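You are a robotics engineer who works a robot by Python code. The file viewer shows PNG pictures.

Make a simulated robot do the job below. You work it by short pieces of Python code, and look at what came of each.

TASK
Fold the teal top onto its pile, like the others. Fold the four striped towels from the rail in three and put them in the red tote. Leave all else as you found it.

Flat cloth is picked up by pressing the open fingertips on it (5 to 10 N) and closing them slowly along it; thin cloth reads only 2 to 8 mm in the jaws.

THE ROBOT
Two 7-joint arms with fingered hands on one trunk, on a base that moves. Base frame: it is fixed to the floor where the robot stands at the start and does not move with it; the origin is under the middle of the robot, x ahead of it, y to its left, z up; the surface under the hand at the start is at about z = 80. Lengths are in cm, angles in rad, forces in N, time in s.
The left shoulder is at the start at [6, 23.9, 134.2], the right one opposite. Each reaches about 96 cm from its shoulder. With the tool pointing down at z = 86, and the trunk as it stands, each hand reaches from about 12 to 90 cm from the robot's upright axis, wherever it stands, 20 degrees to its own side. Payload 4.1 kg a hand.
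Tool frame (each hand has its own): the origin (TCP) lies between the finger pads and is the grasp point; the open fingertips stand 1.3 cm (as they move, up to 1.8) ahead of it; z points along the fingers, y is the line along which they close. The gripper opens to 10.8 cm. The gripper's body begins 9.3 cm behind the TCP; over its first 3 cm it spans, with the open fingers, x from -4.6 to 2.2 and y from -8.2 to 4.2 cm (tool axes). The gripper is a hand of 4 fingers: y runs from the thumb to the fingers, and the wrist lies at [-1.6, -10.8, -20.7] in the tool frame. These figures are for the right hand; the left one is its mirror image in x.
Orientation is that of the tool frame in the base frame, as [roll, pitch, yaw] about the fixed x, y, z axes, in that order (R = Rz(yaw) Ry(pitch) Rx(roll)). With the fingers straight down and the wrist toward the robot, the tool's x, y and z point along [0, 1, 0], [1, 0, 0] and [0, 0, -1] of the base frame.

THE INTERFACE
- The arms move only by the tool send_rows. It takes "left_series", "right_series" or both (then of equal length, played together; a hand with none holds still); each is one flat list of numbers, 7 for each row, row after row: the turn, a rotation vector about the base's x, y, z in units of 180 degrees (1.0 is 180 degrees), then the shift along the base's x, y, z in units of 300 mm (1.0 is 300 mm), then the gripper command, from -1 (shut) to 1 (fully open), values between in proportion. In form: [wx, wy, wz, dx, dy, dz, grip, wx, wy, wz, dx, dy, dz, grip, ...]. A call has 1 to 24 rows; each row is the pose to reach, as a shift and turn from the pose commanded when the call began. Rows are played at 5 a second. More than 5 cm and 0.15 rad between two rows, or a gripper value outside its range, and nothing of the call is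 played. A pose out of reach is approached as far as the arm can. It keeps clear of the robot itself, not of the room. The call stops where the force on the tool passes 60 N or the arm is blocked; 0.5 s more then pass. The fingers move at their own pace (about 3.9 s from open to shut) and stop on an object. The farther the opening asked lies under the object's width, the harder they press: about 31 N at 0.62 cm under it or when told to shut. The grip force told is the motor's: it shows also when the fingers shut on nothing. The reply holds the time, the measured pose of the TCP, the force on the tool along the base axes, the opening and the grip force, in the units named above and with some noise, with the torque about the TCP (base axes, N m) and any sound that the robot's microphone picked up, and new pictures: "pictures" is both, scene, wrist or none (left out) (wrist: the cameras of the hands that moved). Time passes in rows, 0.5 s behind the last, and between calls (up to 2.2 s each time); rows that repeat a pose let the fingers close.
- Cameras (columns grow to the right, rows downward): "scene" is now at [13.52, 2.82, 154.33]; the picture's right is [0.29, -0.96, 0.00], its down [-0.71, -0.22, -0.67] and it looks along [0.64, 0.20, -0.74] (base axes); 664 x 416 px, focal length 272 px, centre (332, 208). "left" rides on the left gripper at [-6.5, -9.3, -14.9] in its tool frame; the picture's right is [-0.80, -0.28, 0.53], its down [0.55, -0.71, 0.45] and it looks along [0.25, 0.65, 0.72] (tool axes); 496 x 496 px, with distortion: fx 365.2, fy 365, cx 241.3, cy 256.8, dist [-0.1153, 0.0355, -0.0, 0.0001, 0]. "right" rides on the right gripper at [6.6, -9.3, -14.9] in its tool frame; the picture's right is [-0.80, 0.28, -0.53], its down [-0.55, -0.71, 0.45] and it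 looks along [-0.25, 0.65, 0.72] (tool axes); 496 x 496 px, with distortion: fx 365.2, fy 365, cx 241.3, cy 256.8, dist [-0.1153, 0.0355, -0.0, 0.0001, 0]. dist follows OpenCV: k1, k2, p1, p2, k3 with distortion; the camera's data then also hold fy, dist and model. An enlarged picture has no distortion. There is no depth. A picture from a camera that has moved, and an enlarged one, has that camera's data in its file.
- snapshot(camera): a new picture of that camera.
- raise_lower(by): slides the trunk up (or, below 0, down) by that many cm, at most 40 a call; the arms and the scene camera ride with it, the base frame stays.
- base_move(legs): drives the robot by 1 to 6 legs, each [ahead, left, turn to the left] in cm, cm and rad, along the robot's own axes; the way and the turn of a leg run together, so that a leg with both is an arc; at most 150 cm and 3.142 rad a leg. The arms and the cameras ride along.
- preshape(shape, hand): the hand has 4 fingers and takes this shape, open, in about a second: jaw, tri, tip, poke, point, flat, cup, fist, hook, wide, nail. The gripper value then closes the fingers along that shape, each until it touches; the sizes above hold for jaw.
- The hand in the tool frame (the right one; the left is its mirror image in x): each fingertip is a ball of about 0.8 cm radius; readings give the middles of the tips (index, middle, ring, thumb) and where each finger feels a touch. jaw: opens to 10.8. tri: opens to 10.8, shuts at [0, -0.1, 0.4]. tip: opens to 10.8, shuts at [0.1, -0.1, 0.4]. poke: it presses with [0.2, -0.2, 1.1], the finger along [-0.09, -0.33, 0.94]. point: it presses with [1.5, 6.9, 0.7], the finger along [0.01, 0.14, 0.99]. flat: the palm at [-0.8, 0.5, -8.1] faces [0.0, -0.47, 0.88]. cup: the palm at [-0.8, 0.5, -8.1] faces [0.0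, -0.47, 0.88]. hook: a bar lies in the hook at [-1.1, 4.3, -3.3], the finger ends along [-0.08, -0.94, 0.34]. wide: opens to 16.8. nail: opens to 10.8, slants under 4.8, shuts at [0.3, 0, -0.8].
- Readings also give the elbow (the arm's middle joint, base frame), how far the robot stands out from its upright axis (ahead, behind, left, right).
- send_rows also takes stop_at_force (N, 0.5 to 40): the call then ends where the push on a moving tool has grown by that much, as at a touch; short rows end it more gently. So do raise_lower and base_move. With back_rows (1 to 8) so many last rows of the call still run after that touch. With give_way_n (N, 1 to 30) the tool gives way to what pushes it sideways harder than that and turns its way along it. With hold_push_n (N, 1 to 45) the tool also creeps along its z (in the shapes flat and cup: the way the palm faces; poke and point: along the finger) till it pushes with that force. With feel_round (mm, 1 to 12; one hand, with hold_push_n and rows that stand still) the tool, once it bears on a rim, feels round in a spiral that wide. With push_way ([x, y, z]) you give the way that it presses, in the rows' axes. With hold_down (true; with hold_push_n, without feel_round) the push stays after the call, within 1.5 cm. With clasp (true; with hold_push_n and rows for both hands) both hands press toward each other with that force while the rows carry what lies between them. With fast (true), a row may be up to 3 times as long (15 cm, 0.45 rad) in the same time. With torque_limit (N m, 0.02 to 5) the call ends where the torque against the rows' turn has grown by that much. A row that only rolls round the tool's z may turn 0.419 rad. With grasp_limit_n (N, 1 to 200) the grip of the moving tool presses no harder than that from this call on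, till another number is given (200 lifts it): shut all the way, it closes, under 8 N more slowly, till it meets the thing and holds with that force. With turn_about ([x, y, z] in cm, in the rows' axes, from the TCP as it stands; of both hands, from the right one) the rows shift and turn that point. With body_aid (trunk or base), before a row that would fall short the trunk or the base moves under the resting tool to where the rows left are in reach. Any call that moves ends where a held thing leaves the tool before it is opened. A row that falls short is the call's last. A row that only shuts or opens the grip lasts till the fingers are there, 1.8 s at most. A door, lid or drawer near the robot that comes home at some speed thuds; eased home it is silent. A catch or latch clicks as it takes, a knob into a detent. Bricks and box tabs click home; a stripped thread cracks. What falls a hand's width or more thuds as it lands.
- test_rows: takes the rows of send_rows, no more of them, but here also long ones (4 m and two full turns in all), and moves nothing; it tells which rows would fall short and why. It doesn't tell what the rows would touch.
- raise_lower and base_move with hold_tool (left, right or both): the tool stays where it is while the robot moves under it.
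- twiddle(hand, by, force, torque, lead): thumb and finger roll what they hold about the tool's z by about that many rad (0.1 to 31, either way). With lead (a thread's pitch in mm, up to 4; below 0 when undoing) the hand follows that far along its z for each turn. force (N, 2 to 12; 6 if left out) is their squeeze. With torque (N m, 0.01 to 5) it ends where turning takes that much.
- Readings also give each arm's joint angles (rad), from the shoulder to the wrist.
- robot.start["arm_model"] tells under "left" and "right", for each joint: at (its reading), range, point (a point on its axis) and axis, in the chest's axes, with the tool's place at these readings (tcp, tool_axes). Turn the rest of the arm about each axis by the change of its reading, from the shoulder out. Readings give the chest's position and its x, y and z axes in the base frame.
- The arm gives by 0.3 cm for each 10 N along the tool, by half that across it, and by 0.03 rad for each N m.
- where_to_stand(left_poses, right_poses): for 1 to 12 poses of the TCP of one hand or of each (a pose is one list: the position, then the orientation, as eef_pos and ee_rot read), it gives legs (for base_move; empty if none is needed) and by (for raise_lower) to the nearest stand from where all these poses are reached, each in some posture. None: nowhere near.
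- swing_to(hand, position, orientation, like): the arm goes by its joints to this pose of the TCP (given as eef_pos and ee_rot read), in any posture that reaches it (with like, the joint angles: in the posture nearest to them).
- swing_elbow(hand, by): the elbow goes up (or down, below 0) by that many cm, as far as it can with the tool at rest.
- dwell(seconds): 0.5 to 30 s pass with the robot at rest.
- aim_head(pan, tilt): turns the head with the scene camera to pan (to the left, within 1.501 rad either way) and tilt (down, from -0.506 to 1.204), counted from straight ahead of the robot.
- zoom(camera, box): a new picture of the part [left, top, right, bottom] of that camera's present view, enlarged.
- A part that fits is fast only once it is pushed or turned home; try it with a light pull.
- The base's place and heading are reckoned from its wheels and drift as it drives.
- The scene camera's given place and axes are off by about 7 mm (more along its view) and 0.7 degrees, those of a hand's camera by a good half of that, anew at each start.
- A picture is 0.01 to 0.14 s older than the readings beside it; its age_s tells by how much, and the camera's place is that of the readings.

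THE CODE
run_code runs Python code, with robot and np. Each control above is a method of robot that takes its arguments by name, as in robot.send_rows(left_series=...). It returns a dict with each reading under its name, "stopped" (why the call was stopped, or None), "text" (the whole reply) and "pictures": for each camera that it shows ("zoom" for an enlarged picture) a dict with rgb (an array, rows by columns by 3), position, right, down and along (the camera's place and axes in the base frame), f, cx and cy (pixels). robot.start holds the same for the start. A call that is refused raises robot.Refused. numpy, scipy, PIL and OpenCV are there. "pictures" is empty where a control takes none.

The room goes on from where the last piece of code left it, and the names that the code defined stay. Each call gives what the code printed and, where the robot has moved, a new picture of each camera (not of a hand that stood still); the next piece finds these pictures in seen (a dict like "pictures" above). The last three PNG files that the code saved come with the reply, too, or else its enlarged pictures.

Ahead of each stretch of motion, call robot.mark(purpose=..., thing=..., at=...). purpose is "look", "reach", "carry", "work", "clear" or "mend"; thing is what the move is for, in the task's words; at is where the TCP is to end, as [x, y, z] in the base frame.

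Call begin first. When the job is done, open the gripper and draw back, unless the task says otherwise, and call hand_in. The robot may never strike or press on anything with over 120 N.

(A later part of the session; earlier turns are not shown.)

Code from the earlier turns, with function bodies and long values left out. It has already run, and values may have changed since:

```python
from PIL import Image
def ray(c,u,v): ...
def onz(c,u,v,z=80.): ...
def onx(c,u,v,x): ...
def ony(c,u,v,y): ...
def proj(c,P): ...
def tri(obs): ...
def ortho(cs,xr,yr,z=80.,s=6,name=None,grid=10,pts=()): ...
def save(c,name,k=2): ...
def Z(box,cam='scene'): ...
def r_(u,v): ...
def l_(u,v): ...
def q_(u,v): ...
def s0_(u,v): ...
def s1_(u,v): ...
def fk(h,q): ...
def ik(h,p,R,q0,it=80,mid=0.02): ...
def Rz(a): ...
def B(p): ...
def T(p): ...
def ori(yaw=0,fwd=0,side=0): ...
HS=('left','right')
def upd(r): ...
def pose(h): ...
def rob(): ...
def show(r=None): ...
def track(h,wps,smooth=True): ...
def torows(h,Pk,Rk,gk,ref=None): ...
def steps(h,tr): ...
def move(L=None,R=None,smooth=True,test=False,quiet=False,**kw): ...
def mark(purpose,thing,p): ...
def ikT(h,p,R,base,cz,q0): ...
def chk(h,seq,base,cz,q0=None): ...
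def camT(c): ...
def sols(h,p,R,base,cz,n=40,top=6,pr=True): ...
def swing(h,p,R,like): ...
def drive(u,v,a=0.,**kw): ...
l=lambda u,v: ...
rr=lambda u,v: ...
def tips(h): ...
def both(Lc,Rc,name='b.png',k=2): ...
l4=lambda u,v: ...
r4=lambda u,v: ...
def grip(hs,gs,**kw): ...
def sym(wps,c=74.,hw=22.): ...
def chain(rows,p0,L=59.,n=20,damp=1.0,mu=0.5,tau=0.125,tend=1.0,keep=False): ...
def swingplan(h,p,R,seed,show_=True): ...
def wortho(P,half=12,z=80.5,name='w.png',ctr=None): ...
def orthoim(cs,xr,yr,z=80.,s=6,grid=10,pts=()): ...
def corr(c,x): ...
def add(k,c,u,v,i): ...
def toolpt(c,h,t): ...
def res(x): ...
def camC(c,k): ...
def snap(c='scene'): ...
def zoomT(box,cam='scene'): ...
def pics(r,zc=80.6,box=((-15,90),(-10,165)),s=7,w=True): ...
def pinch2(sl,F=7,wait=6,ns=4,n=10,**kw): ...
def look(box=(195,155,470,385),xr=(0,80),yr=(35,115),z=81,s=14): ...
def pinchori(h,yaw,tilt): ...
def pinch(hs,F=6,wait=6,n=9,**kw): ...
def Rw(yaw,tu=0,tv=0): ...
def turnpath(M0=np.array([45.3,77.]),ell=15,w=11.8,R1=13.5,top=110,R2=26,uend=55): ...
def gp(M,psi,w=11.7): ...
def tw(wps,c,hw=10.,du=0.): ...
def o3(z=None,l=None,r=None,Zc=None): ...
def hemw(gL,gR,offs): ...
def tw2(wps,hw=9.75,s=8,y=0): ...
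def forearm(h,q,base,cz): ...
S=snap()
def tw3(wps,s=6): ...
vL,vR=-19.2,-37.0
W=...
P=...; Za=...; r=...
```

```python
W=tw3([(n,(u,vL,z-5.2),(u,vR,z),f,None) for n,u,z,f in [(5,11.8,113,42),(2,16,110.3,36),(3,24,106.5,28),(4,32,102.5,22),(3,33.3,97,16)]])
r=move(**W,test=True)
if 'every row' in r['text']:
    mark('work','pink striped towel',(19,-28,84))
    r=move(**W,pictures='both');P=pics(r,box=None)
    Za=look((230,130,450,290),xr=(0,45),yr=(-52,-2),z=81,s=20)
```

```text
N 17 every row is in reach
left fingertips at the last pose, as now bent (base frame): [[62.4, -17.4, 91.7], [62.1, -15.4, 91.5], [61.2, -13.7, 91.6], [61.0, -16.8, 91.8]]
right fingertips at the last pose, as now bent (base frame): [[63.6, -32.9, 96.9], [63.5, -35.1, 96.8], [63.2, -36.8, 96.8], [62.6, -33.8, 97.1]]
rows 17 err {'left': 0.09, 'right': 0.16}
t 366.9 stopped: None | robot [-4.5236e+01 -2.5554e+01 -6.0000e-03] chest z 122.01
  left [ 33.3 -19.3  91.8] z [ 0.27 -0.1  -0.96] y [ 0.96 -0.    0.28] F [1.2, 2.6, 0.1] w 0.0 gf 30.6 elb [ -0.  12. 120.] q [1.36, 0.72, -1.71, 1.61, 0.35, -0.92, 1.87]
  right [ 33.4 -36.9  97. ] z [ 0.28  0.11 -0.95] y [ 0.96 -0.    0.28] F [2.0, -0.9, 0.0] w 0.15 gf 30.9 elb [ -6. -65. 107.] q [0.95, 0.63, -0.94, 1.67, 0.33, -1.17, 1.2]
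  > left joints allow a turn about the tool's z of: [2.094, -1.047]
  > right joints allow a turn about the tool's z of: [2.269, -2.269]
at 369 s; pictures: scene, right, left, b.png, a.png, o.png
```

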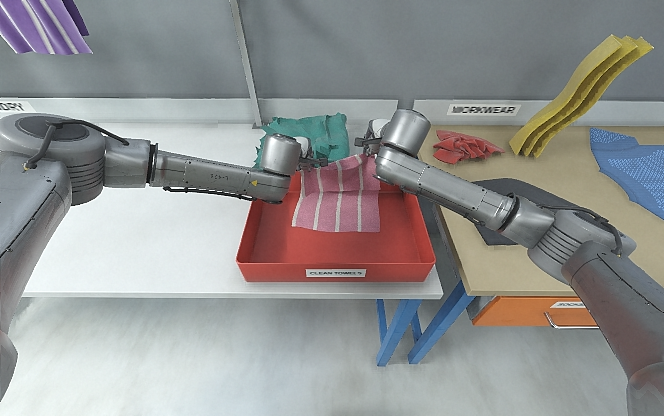

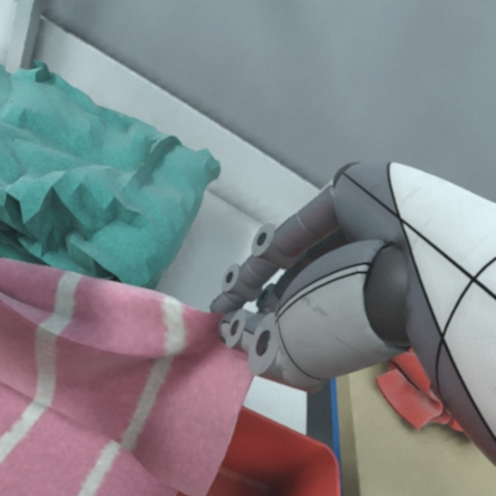

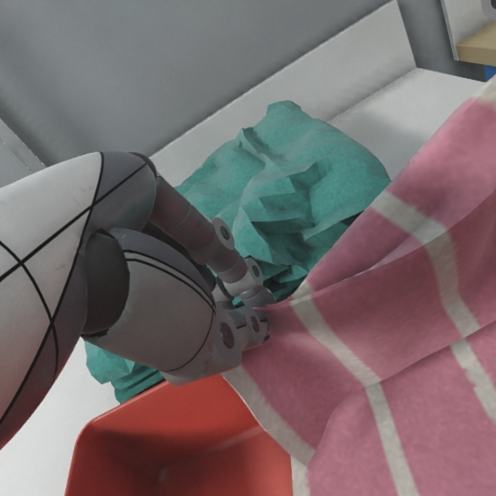

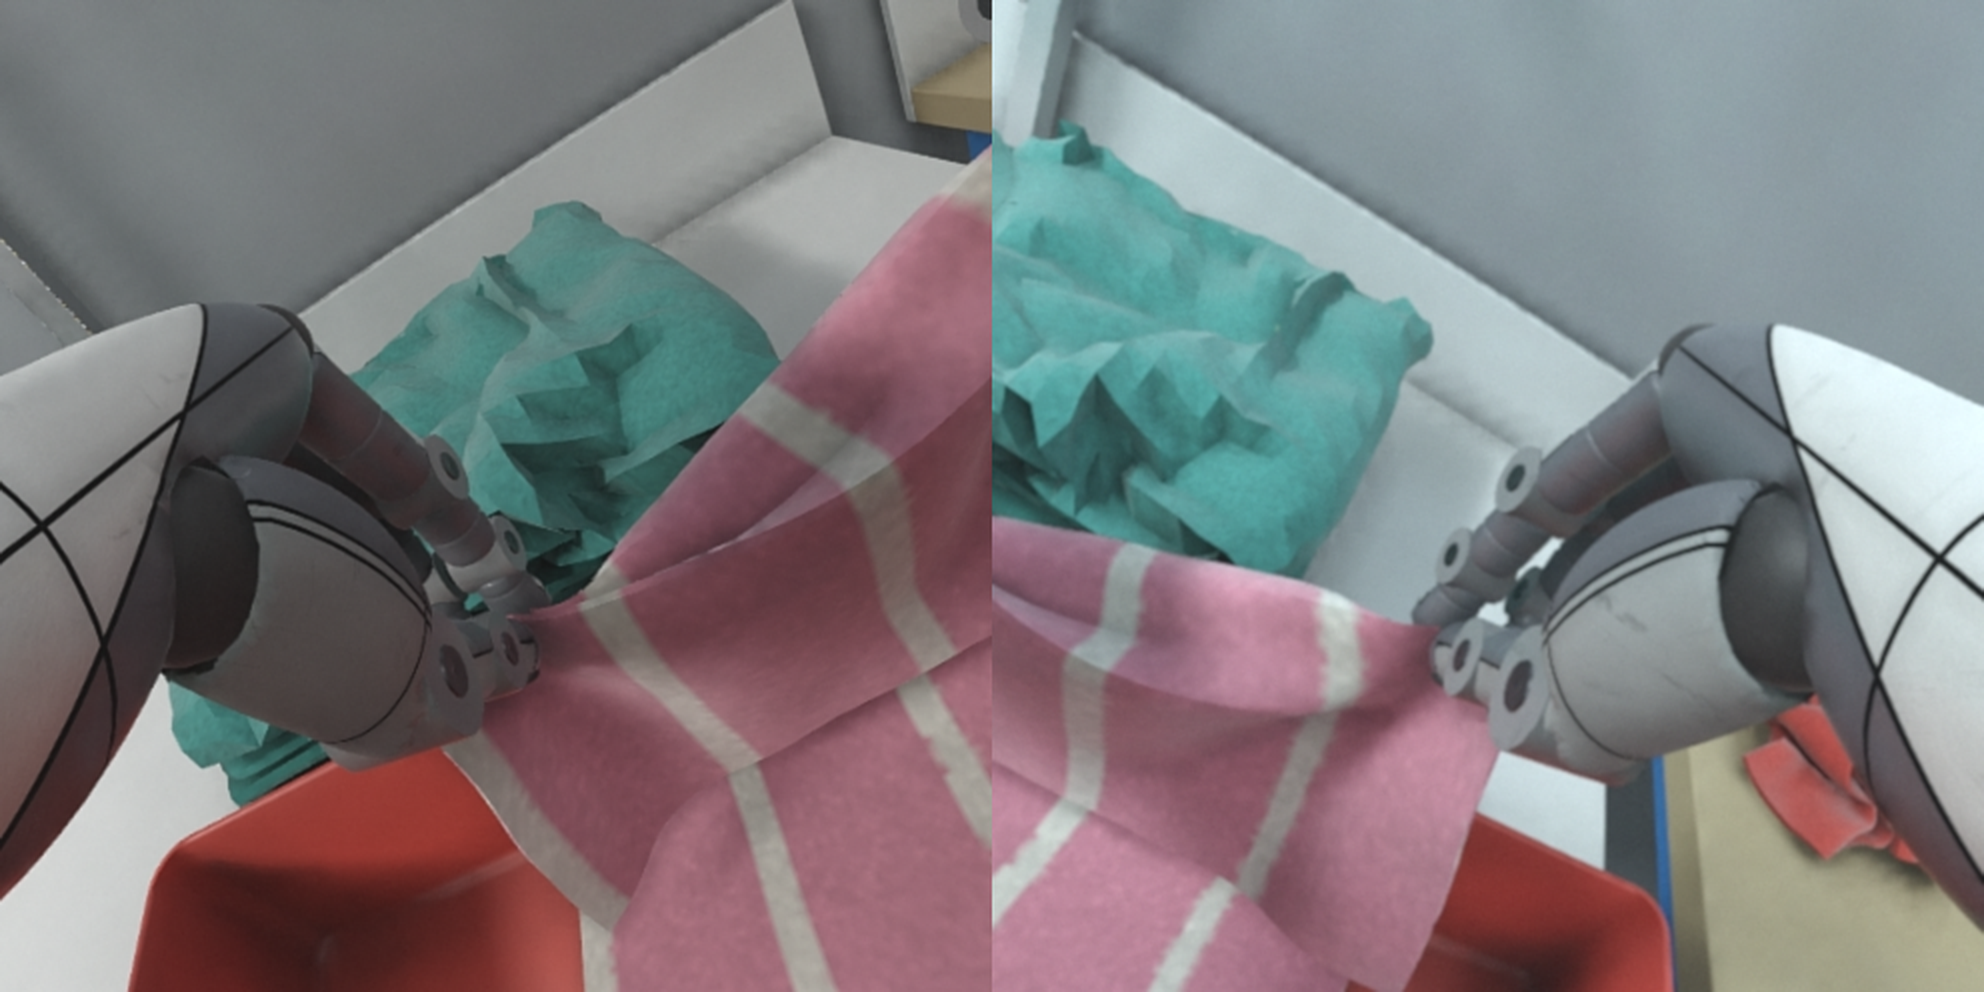

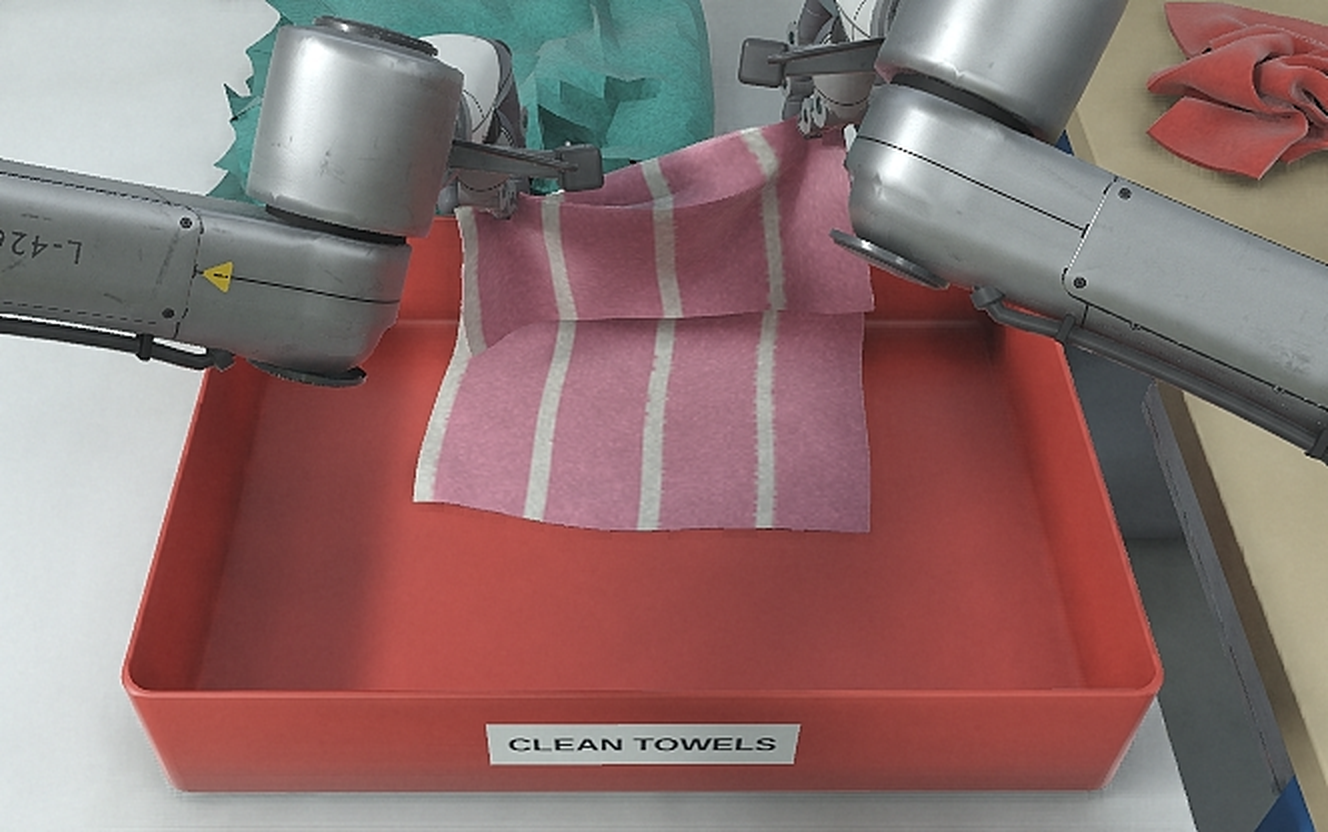

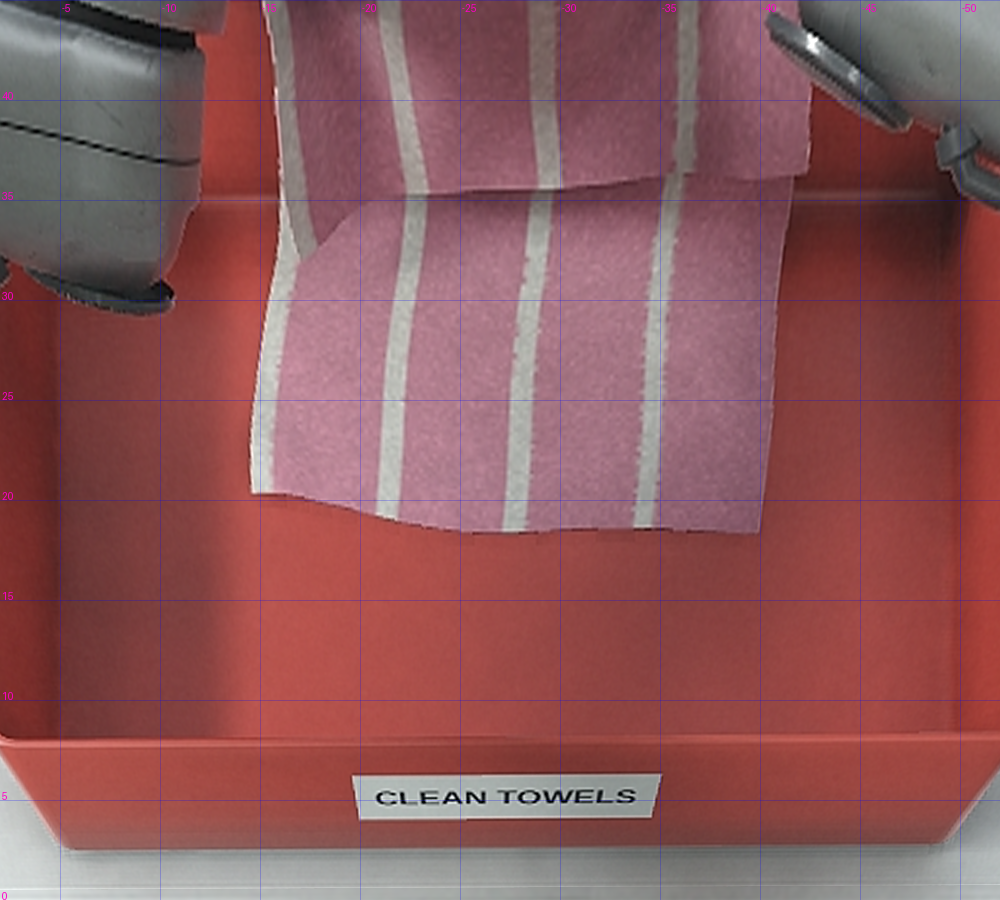

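```python
W=tw3([(2,(32.6,-19.1,88.6),(32.6,-36.9,93.6),14,None),(3,(29.6,-18.8,85.8),(27.2,-36.6,88.4),12,None),(4,(25.4,-18.4,84.0),(20.2,-36.2,84.2),10,None)])
r=move(**W,test=True)
if 'every row' in r['text']:
    r=move(**W,pictures='both');P=pics(r,box=None)
    Za=look((230,130,450,290),xr=(0,45),yr=(-52,-2),z=81.5,s=20)
```

```text
N 9 every row is in reach
left fingertips at the last pose, as now bent (base frame): [[54.5, -17.1, 83.7], [54.0, -15.2, 83.7], [53.1, -13.4, 83.8], [53.1, -16.5, 83.9]]
right fingertips at the last pose, as now bent (base frame): [[50.4, -33.3, 84.0], [50.3, -35.5, 83.9], [50.0, -37.1, 84.0], [49.5, -34.2, 84.2]]
rows 9 err {'left': 0.1, 'right': 0.13}
t 371.8 stopped: None | robot [-4.5236e+01 -2.5554e+01 -6.0000e-03] chest z 121.87
  left [ 25.4 -18.3  84. ] z [ 0.18 -0.11 -0.98] y [0.98 0.01 0.18] F [0.7, 1.1, -0.7] w 0.0 gf 14.0 elb [ -2.  14. 115.] q [1.23, 0.75, -1.74, 1.75, 0.27, -0.99, 1.95]
  right [ 20.1 -36.3  84.2] z [ 0.17  0.1  -0.98] y [0.99 0.   0.17] F [0.1, 0.3, -0.5] w 0.14 gf 31.5 elb [-13. -68.  99.] q [0.67, 0.65, -1.05, 1.91, 0.14, -1.26, 1.34]
  > left joints allow a turn about the tool's z of: [2.967, -1.92]
  > right joints allow a turn about the tool's z of: [1.047, -1.222]
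at 373 s; pictures: scene, right, left, b.png, a.png, o.png
```

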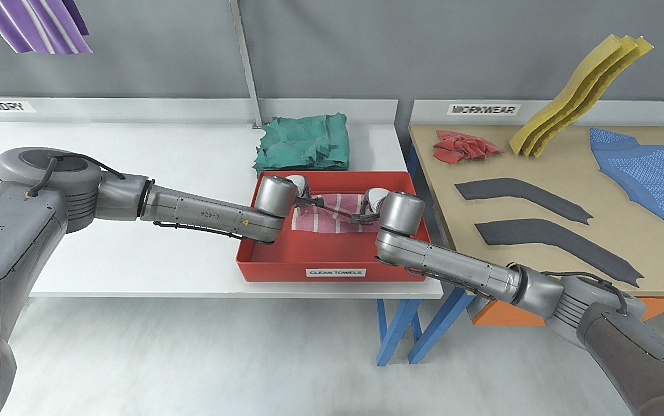

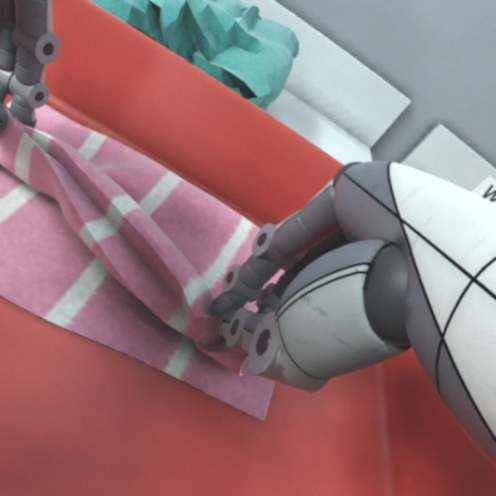

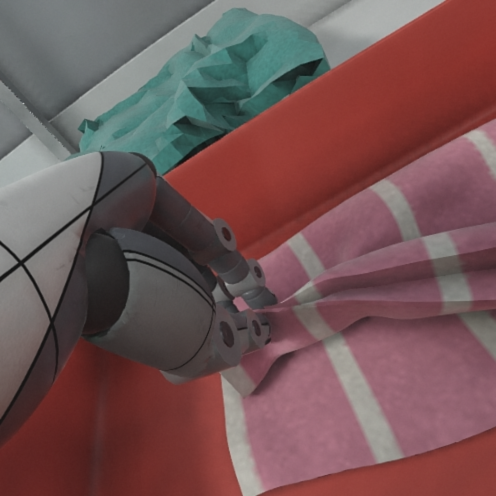

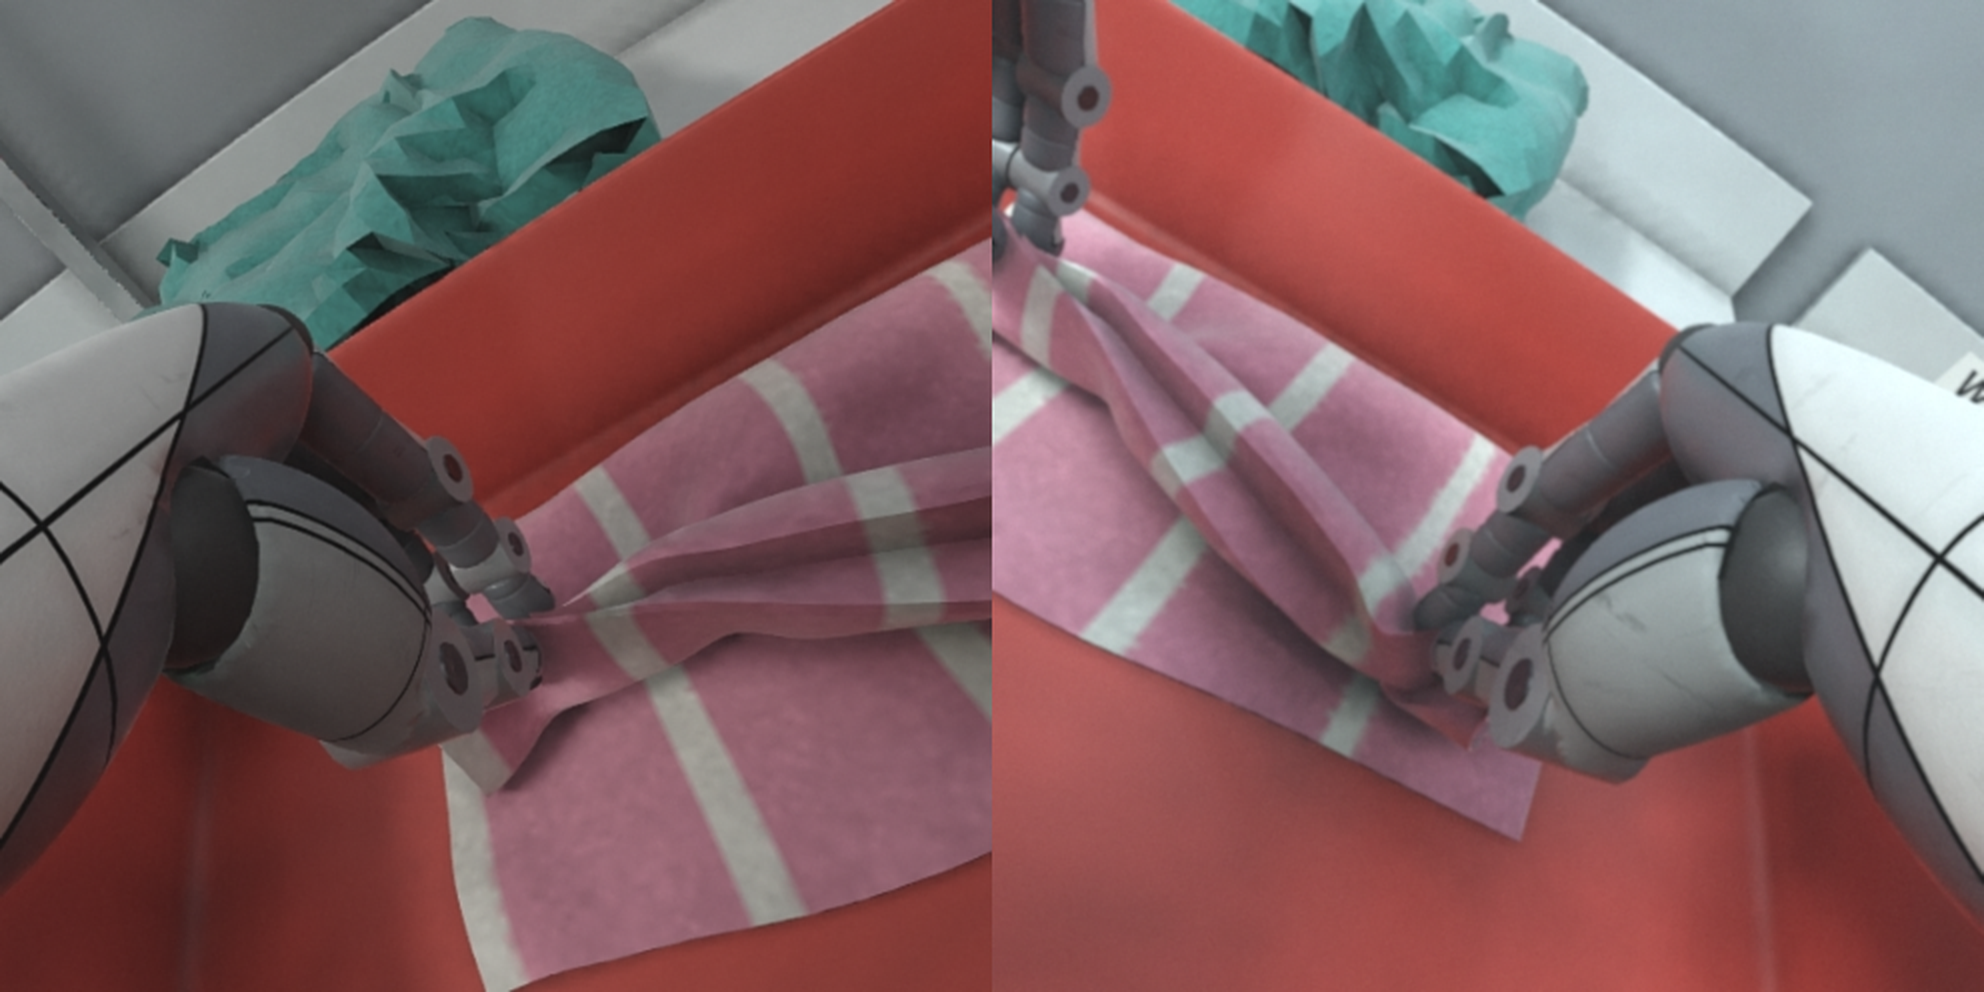

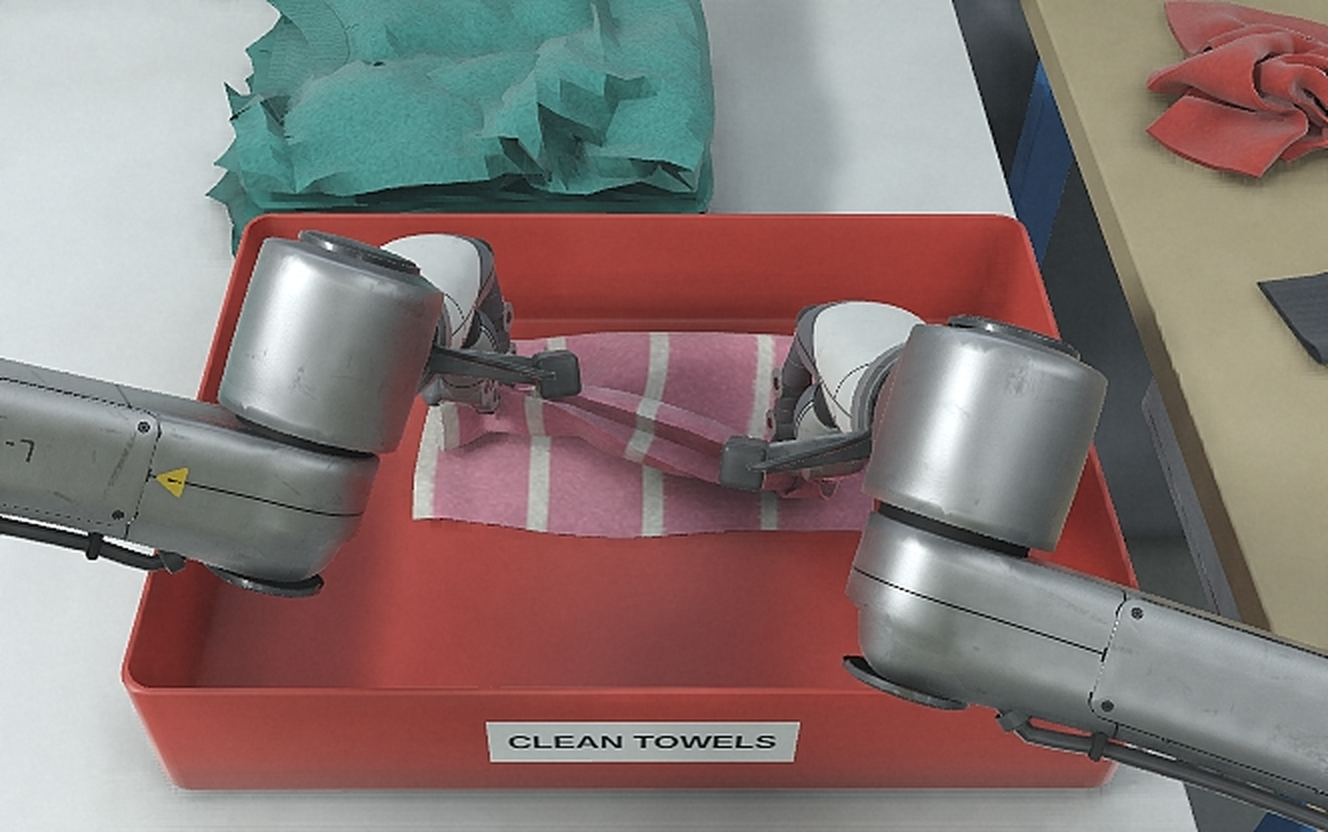

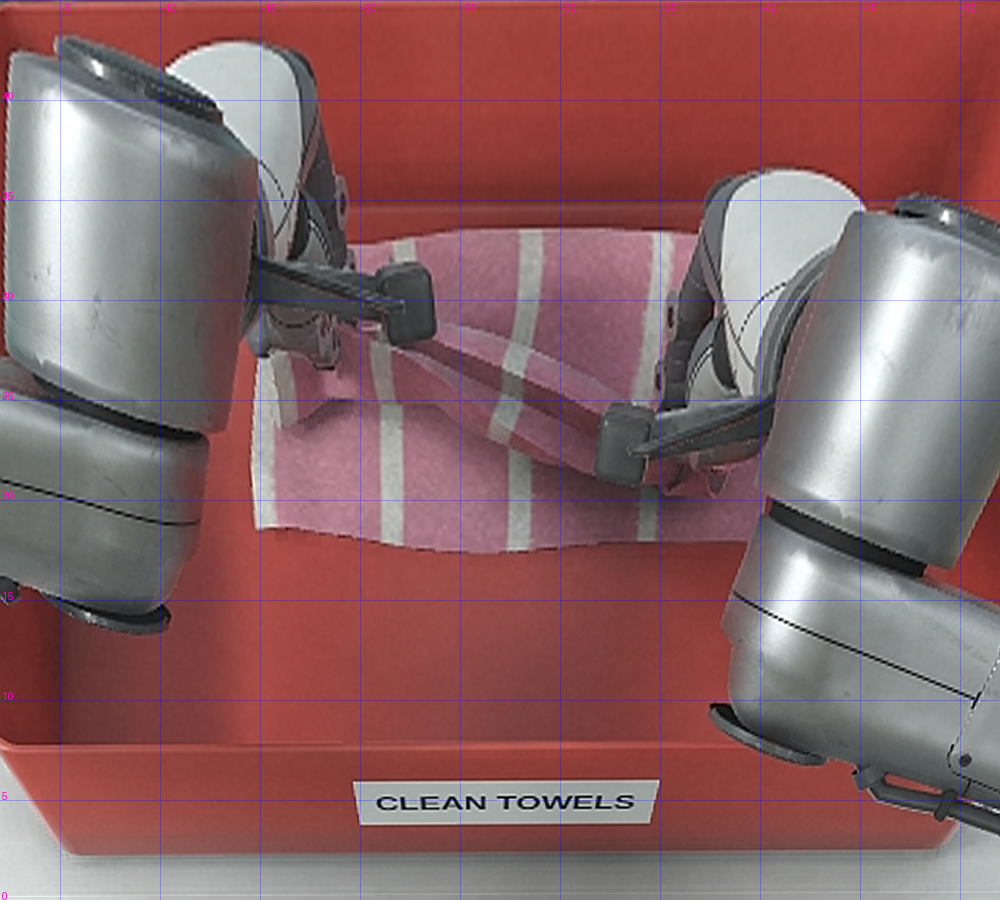

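```python
W=tw3([(2,(25.0,-18.4,83.3),(20.0,-36.2,83.6),10,None),(6,(22.5,-18.4,83.1),(18.9,-36.2,83.6),10,3.0),(3,(17.5,-18.4,83.3),(17.0,-36.2,85.0),10,(3.2,3.6)),(4,(15.5,-17,93),(15.5,-37.5,93),14,4.5)])
r=move(**W,test=True)
if 'every row' in r['text']:
    mark('clear','pink striped towel',(15.5,-27,93))
    r=move(**W,pictures='both');P=pics(r,box=None)
    Za=look((230,130,450,290),xr=(0,45),yr=(-52,-2),z=81.5,s=20)
```

```text
N 15 every row is in reach
left fingertips at the last pose, as now bent (base frame): [[44.5, -16.6, 92.8], [44.0, -14.7, 92.6], [43.1, -12.9, 92.7], [42.9, -15.9, 92.9]]
right fingertips at the last pose, as now bent (base frame): [[45.9, -34.9, 92.9], [45.8, -37.1, 92.8], [45.5, -38.7, 92.8], [45.0, -35.8, 93.2]]
rows 15 err {'left': 0.06, 'right': 0.06}
t 379.0 stopped: None | robot [-4.5237e+01 -2.5564e+01 -6.0000e-03] chest z 121.92
  left [ 15.5 -17.   93. ] z [ 0.23 -0.11 -0.97] y [ 0.97 -0.    0.24] F [0.6, 2.1, -1.8] w 4.27 gf 0.0 elb [ -4.  19. 120.] q [1.28, 0.92, -1.73, 2.22, 0.22, -1.3, 2.01]
  right [ 15.6 -37.5  93. ] z [ 0.24  0.1  -0.97] y [ 0.97 -0.    0.24] F [2.4, -0.2, -1.6] w 4.35 gf 0.1 elb [-13. -71. 101.] q [0.68, 0.74, -0.99, 2.2, 0.14, -1.47, 1.35]
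  > left joints allow a turn about the tool's z of: [6.283, -1.222]
  > right joints allow a turn about the tool's z of: [0.698, -1.396]
at 379 s; pictures: scene, right, left, b.png, a.png, o.png
```

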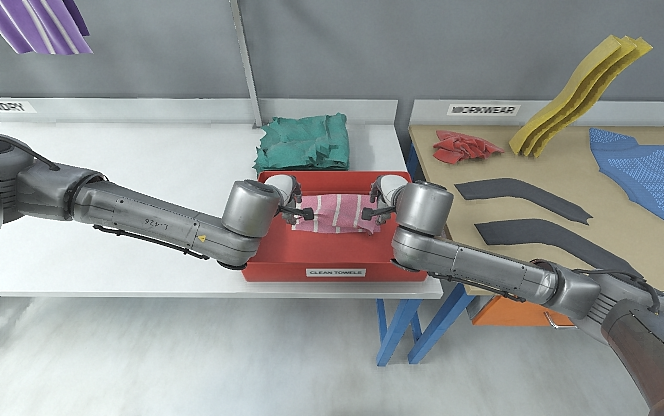

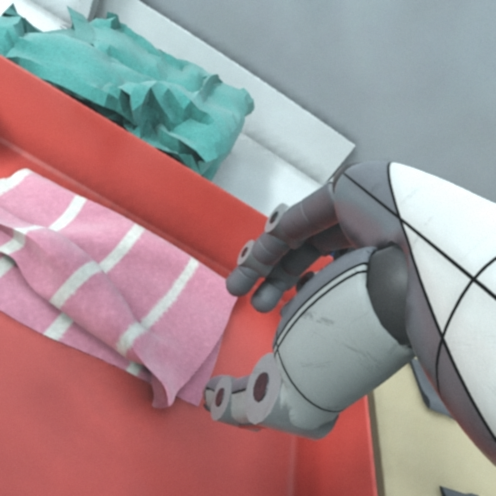

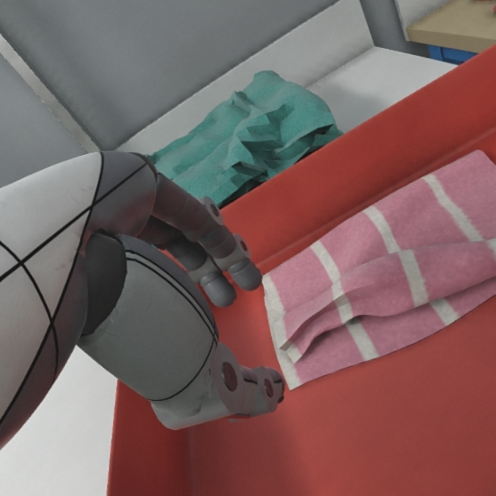

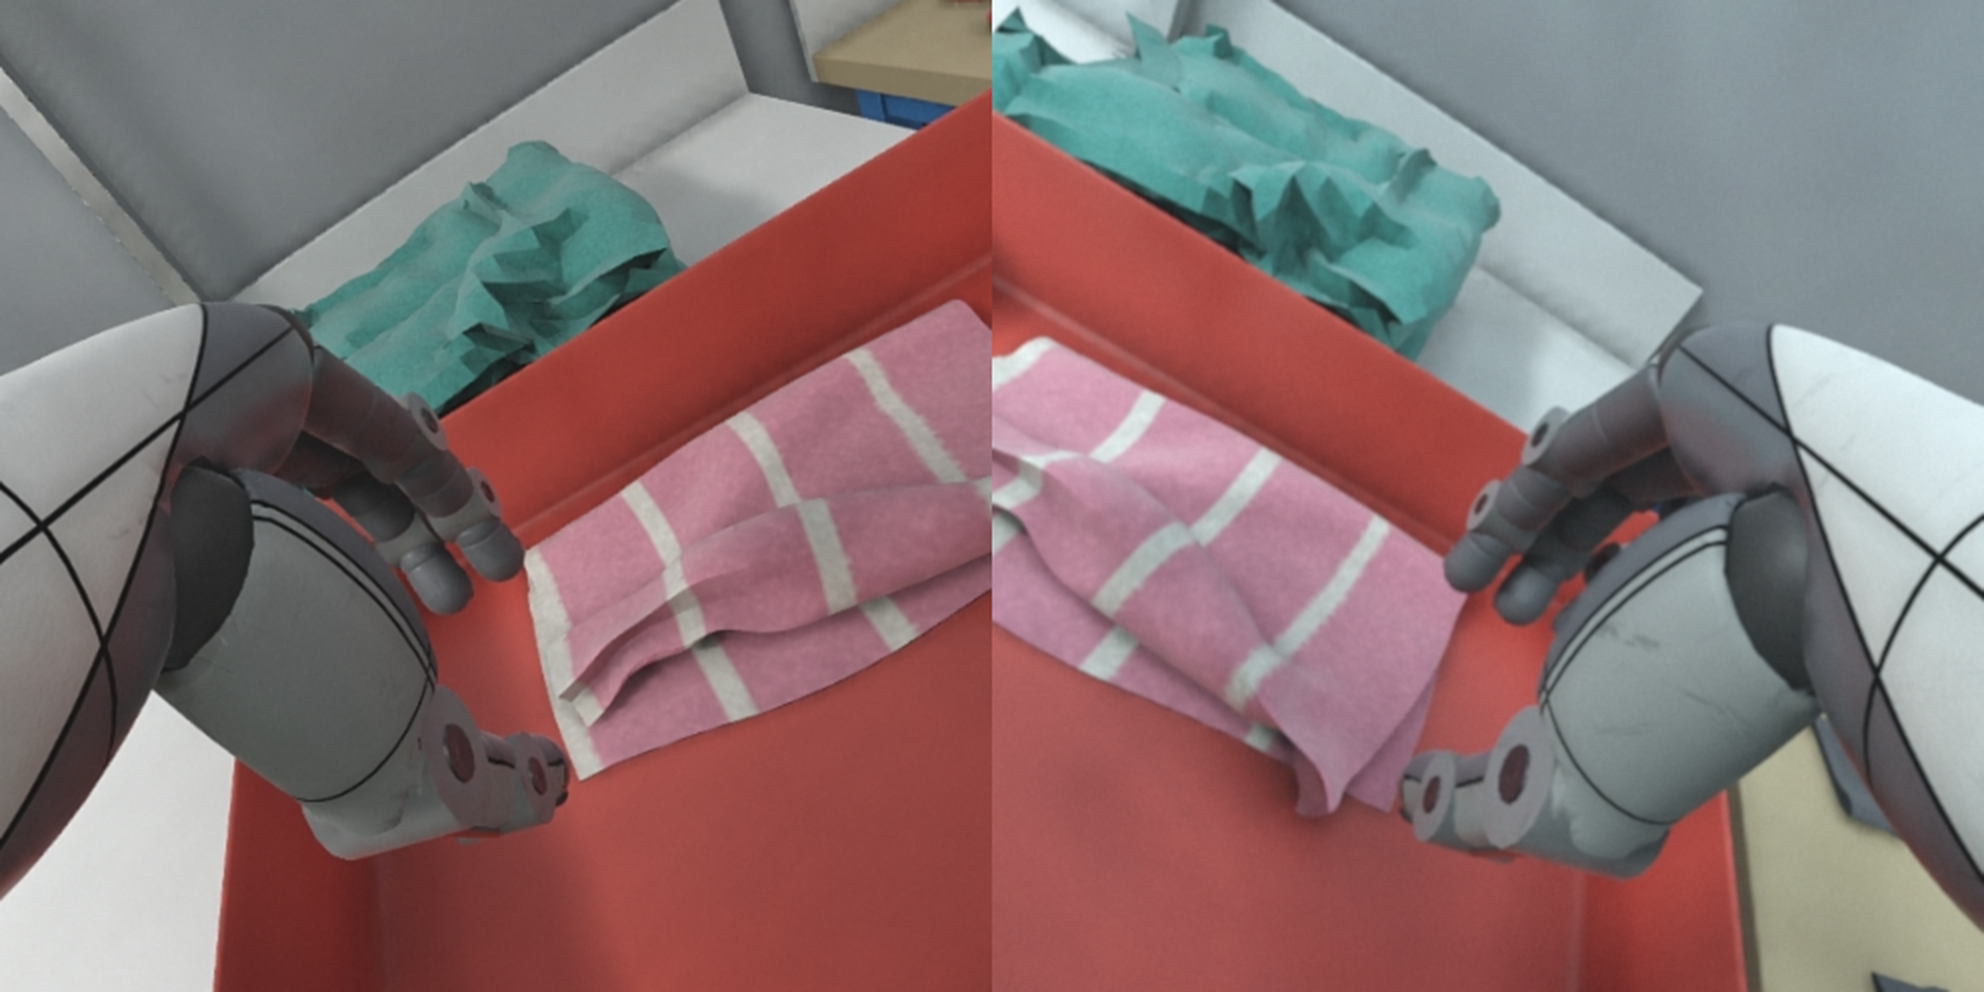

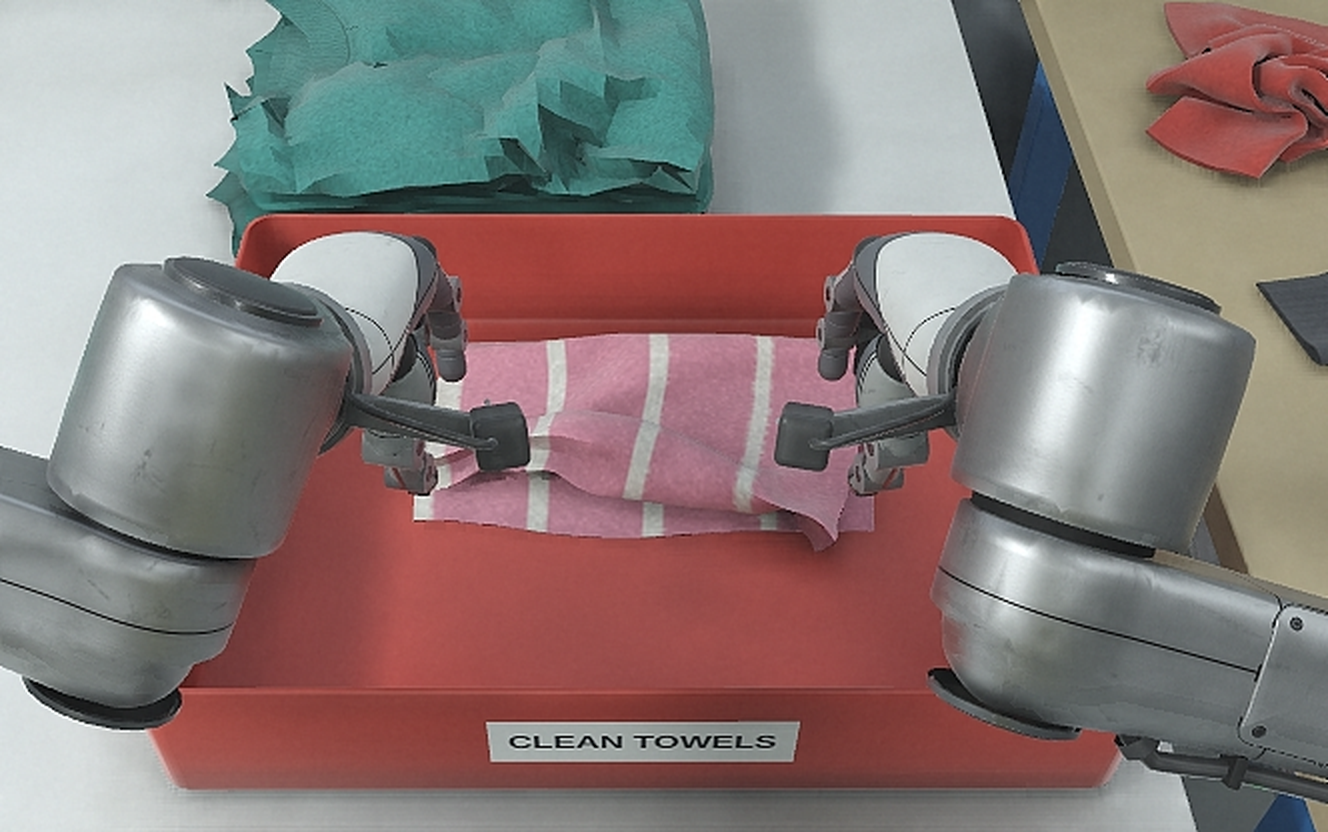

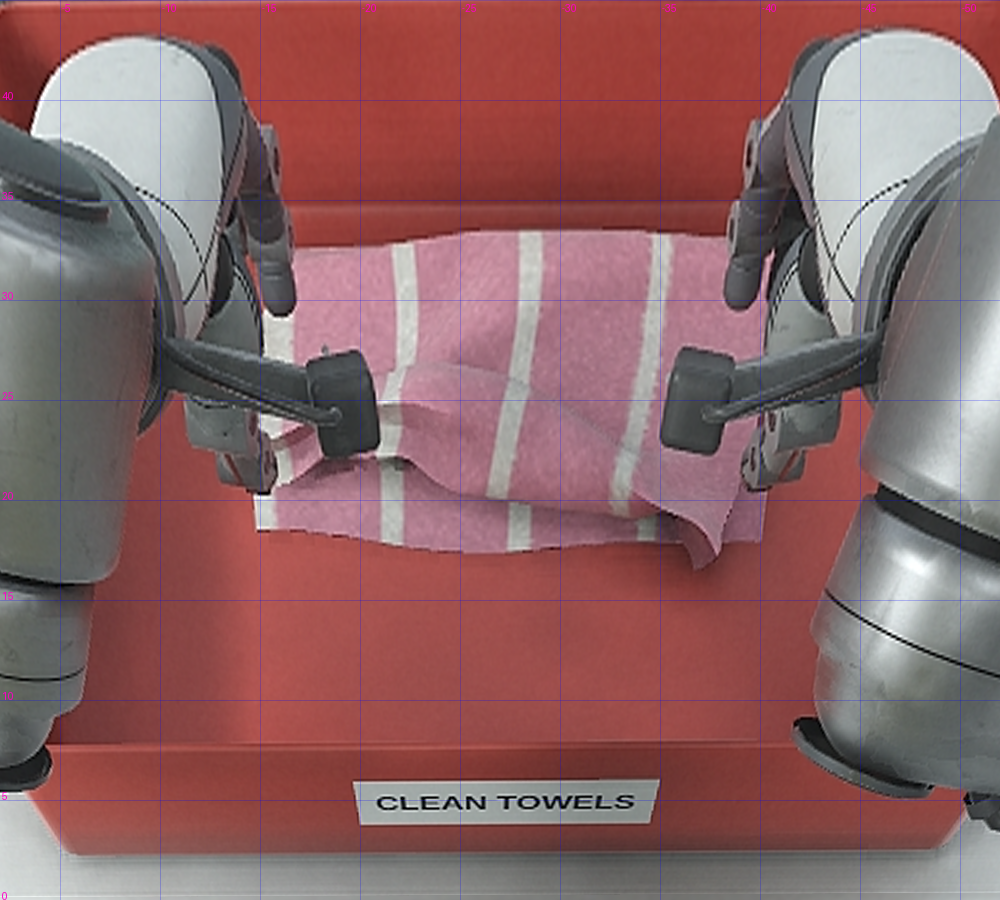

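```python
Lc,Rc=P['left'],P['right']
Zl=zoomT((250,140,496,400),'left');save(Zl,'a.png',2)
Zr=zoomT((0,160,260,420),'right');save(Zr,'p.png',2)
print('s2 near edge',o3((633,498),(842,611),(1104,610),Za),'s2 crest',o3((652,425),(812,503),(1182,533),Za))
print('s3 near',o3((743,508),None,(1238,700),Za),'peak',o3((835,540),None,(1332,812),Za))
print('s1 near',o3((538,470),(693,644),(1000,505),Za))
print('s2 far',o3((657,335),(738,417),(1268,453),Za))
```

```text
s2 near edge (array([ 20.5 , -26.93,  80.85]), [0.11, 0.16, 0.05]) s2 crest (array([ 23.27, -27.99,  83.92]), [0.11, 0.06, 0.05])
s3 near (array([ 19.58, -33.08,  81.29]), [0.04, 0.04]) peak (array([ 16.39, -37.73,  82.59]), [0.04, 0.04])
s1 near (array([ 21.9 , -21.39,  81.59]), [0.21, 0.21, 0.0])
s2 far (array([ 31.8, -28.5,  82.7]), [0.16, 0.1, 0.08])
at 379 s; pictures: a.png, p.png
```

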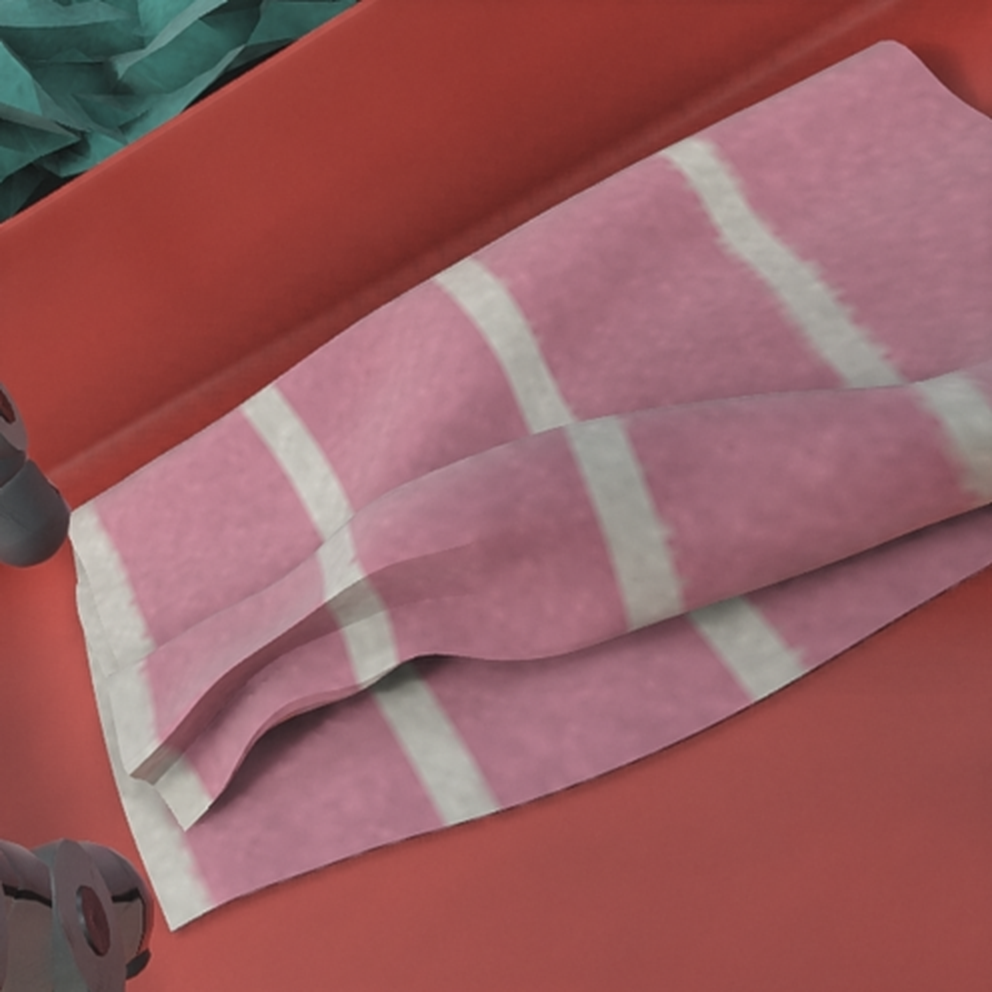

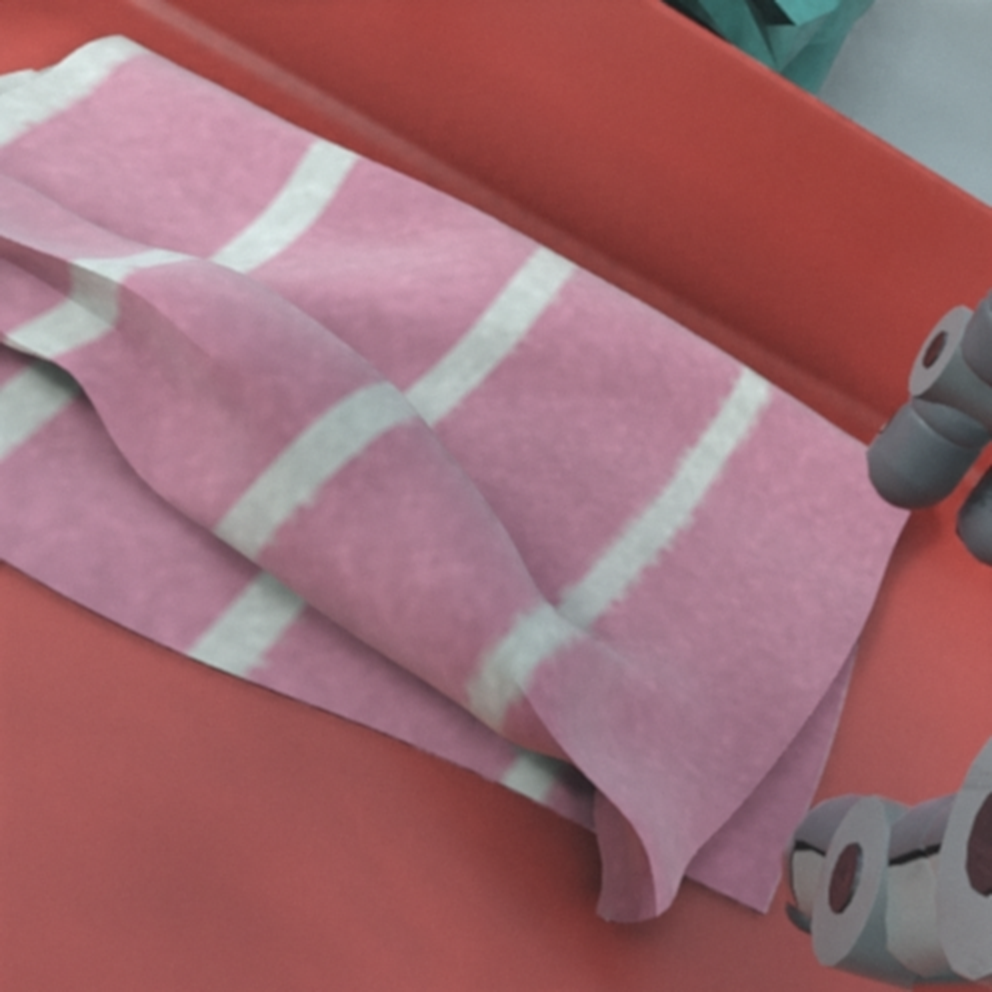

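```python
mark('mend','pink striped towel',(17.5,-22.5,83.1))
L=[(5,(26.5,-21.5,89),ori(0,6,0),1.5),(3,(28.5,-22.3,83.5),ori(0,4,0),0.6),(8,(18.0,-22.3,83.0),ori(0,4,0),None),(4,(15.5,-18,93),ori(0,14,-5),3)]
R=[(10,(19,-37,108),ori(0,62,8),6.2)]
r=move(L=L,R=R,test=True)
if 'every row' in r['text']:
    r=move(L=L,R=R,pictures='both');P=pics(r,box=None)
    Za=look((230,130,450,290),xr=(0,45),yr=(-52,-2),z=81.5,s=20)
```

```text
N 20 every row is in reach
left fingertips at the last pose, as now bent (base frame): [[46.3, -17.4, 93.4], [46.2, -15.5, 93.3], [46.0, -13.7, 93.5], [40.4, -16.6, 92.0]]
right fingertips at the last pose, as now bent (base frame): [[49.8, -34.4, 110.5], [50.1, -36.0, 110.4], [50.2, -38.0, 110.5], [47.1, -35.7, 105.1]]
rows 20 err {'left': 0.07, 'right': 0.03}
t 383.5 stopped: None | robot [-4.5237e+01 -2.5564e+01 -6.0000e-03] chest z 121.89
  left [ 15.5 -18.   93. ] z [ 0.24 -0.08 -0.97] y [ 0.97 -0.    0.25] F [1.4, -0.8, -2.8] w 2.99 gf 0.1 elb [ -3.  18. 120.] q [1.31, 0.89, -1.74, 2.22, 0.23, -1.34, 2.02]
  right [ 19. -37. 108.] z [ 0.87  0.14 -0.47] y [0.47 0.   0.88] F [1.2, 1.2, 1.2] w 6.17 gf 0.1 elb [-15. -72.  99.] q [0.61, 0.74, -0.99, 2.13, -0.78, -1.14, 1.57]
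  > left joints allow a turn about the tool's z of: [5.411, -1.222]
  > right joints allow a turn about the tool's z of: [1.047, -4.189]
at 383 s; pictures: scene, right, left, b.png, a.png, o.png
```

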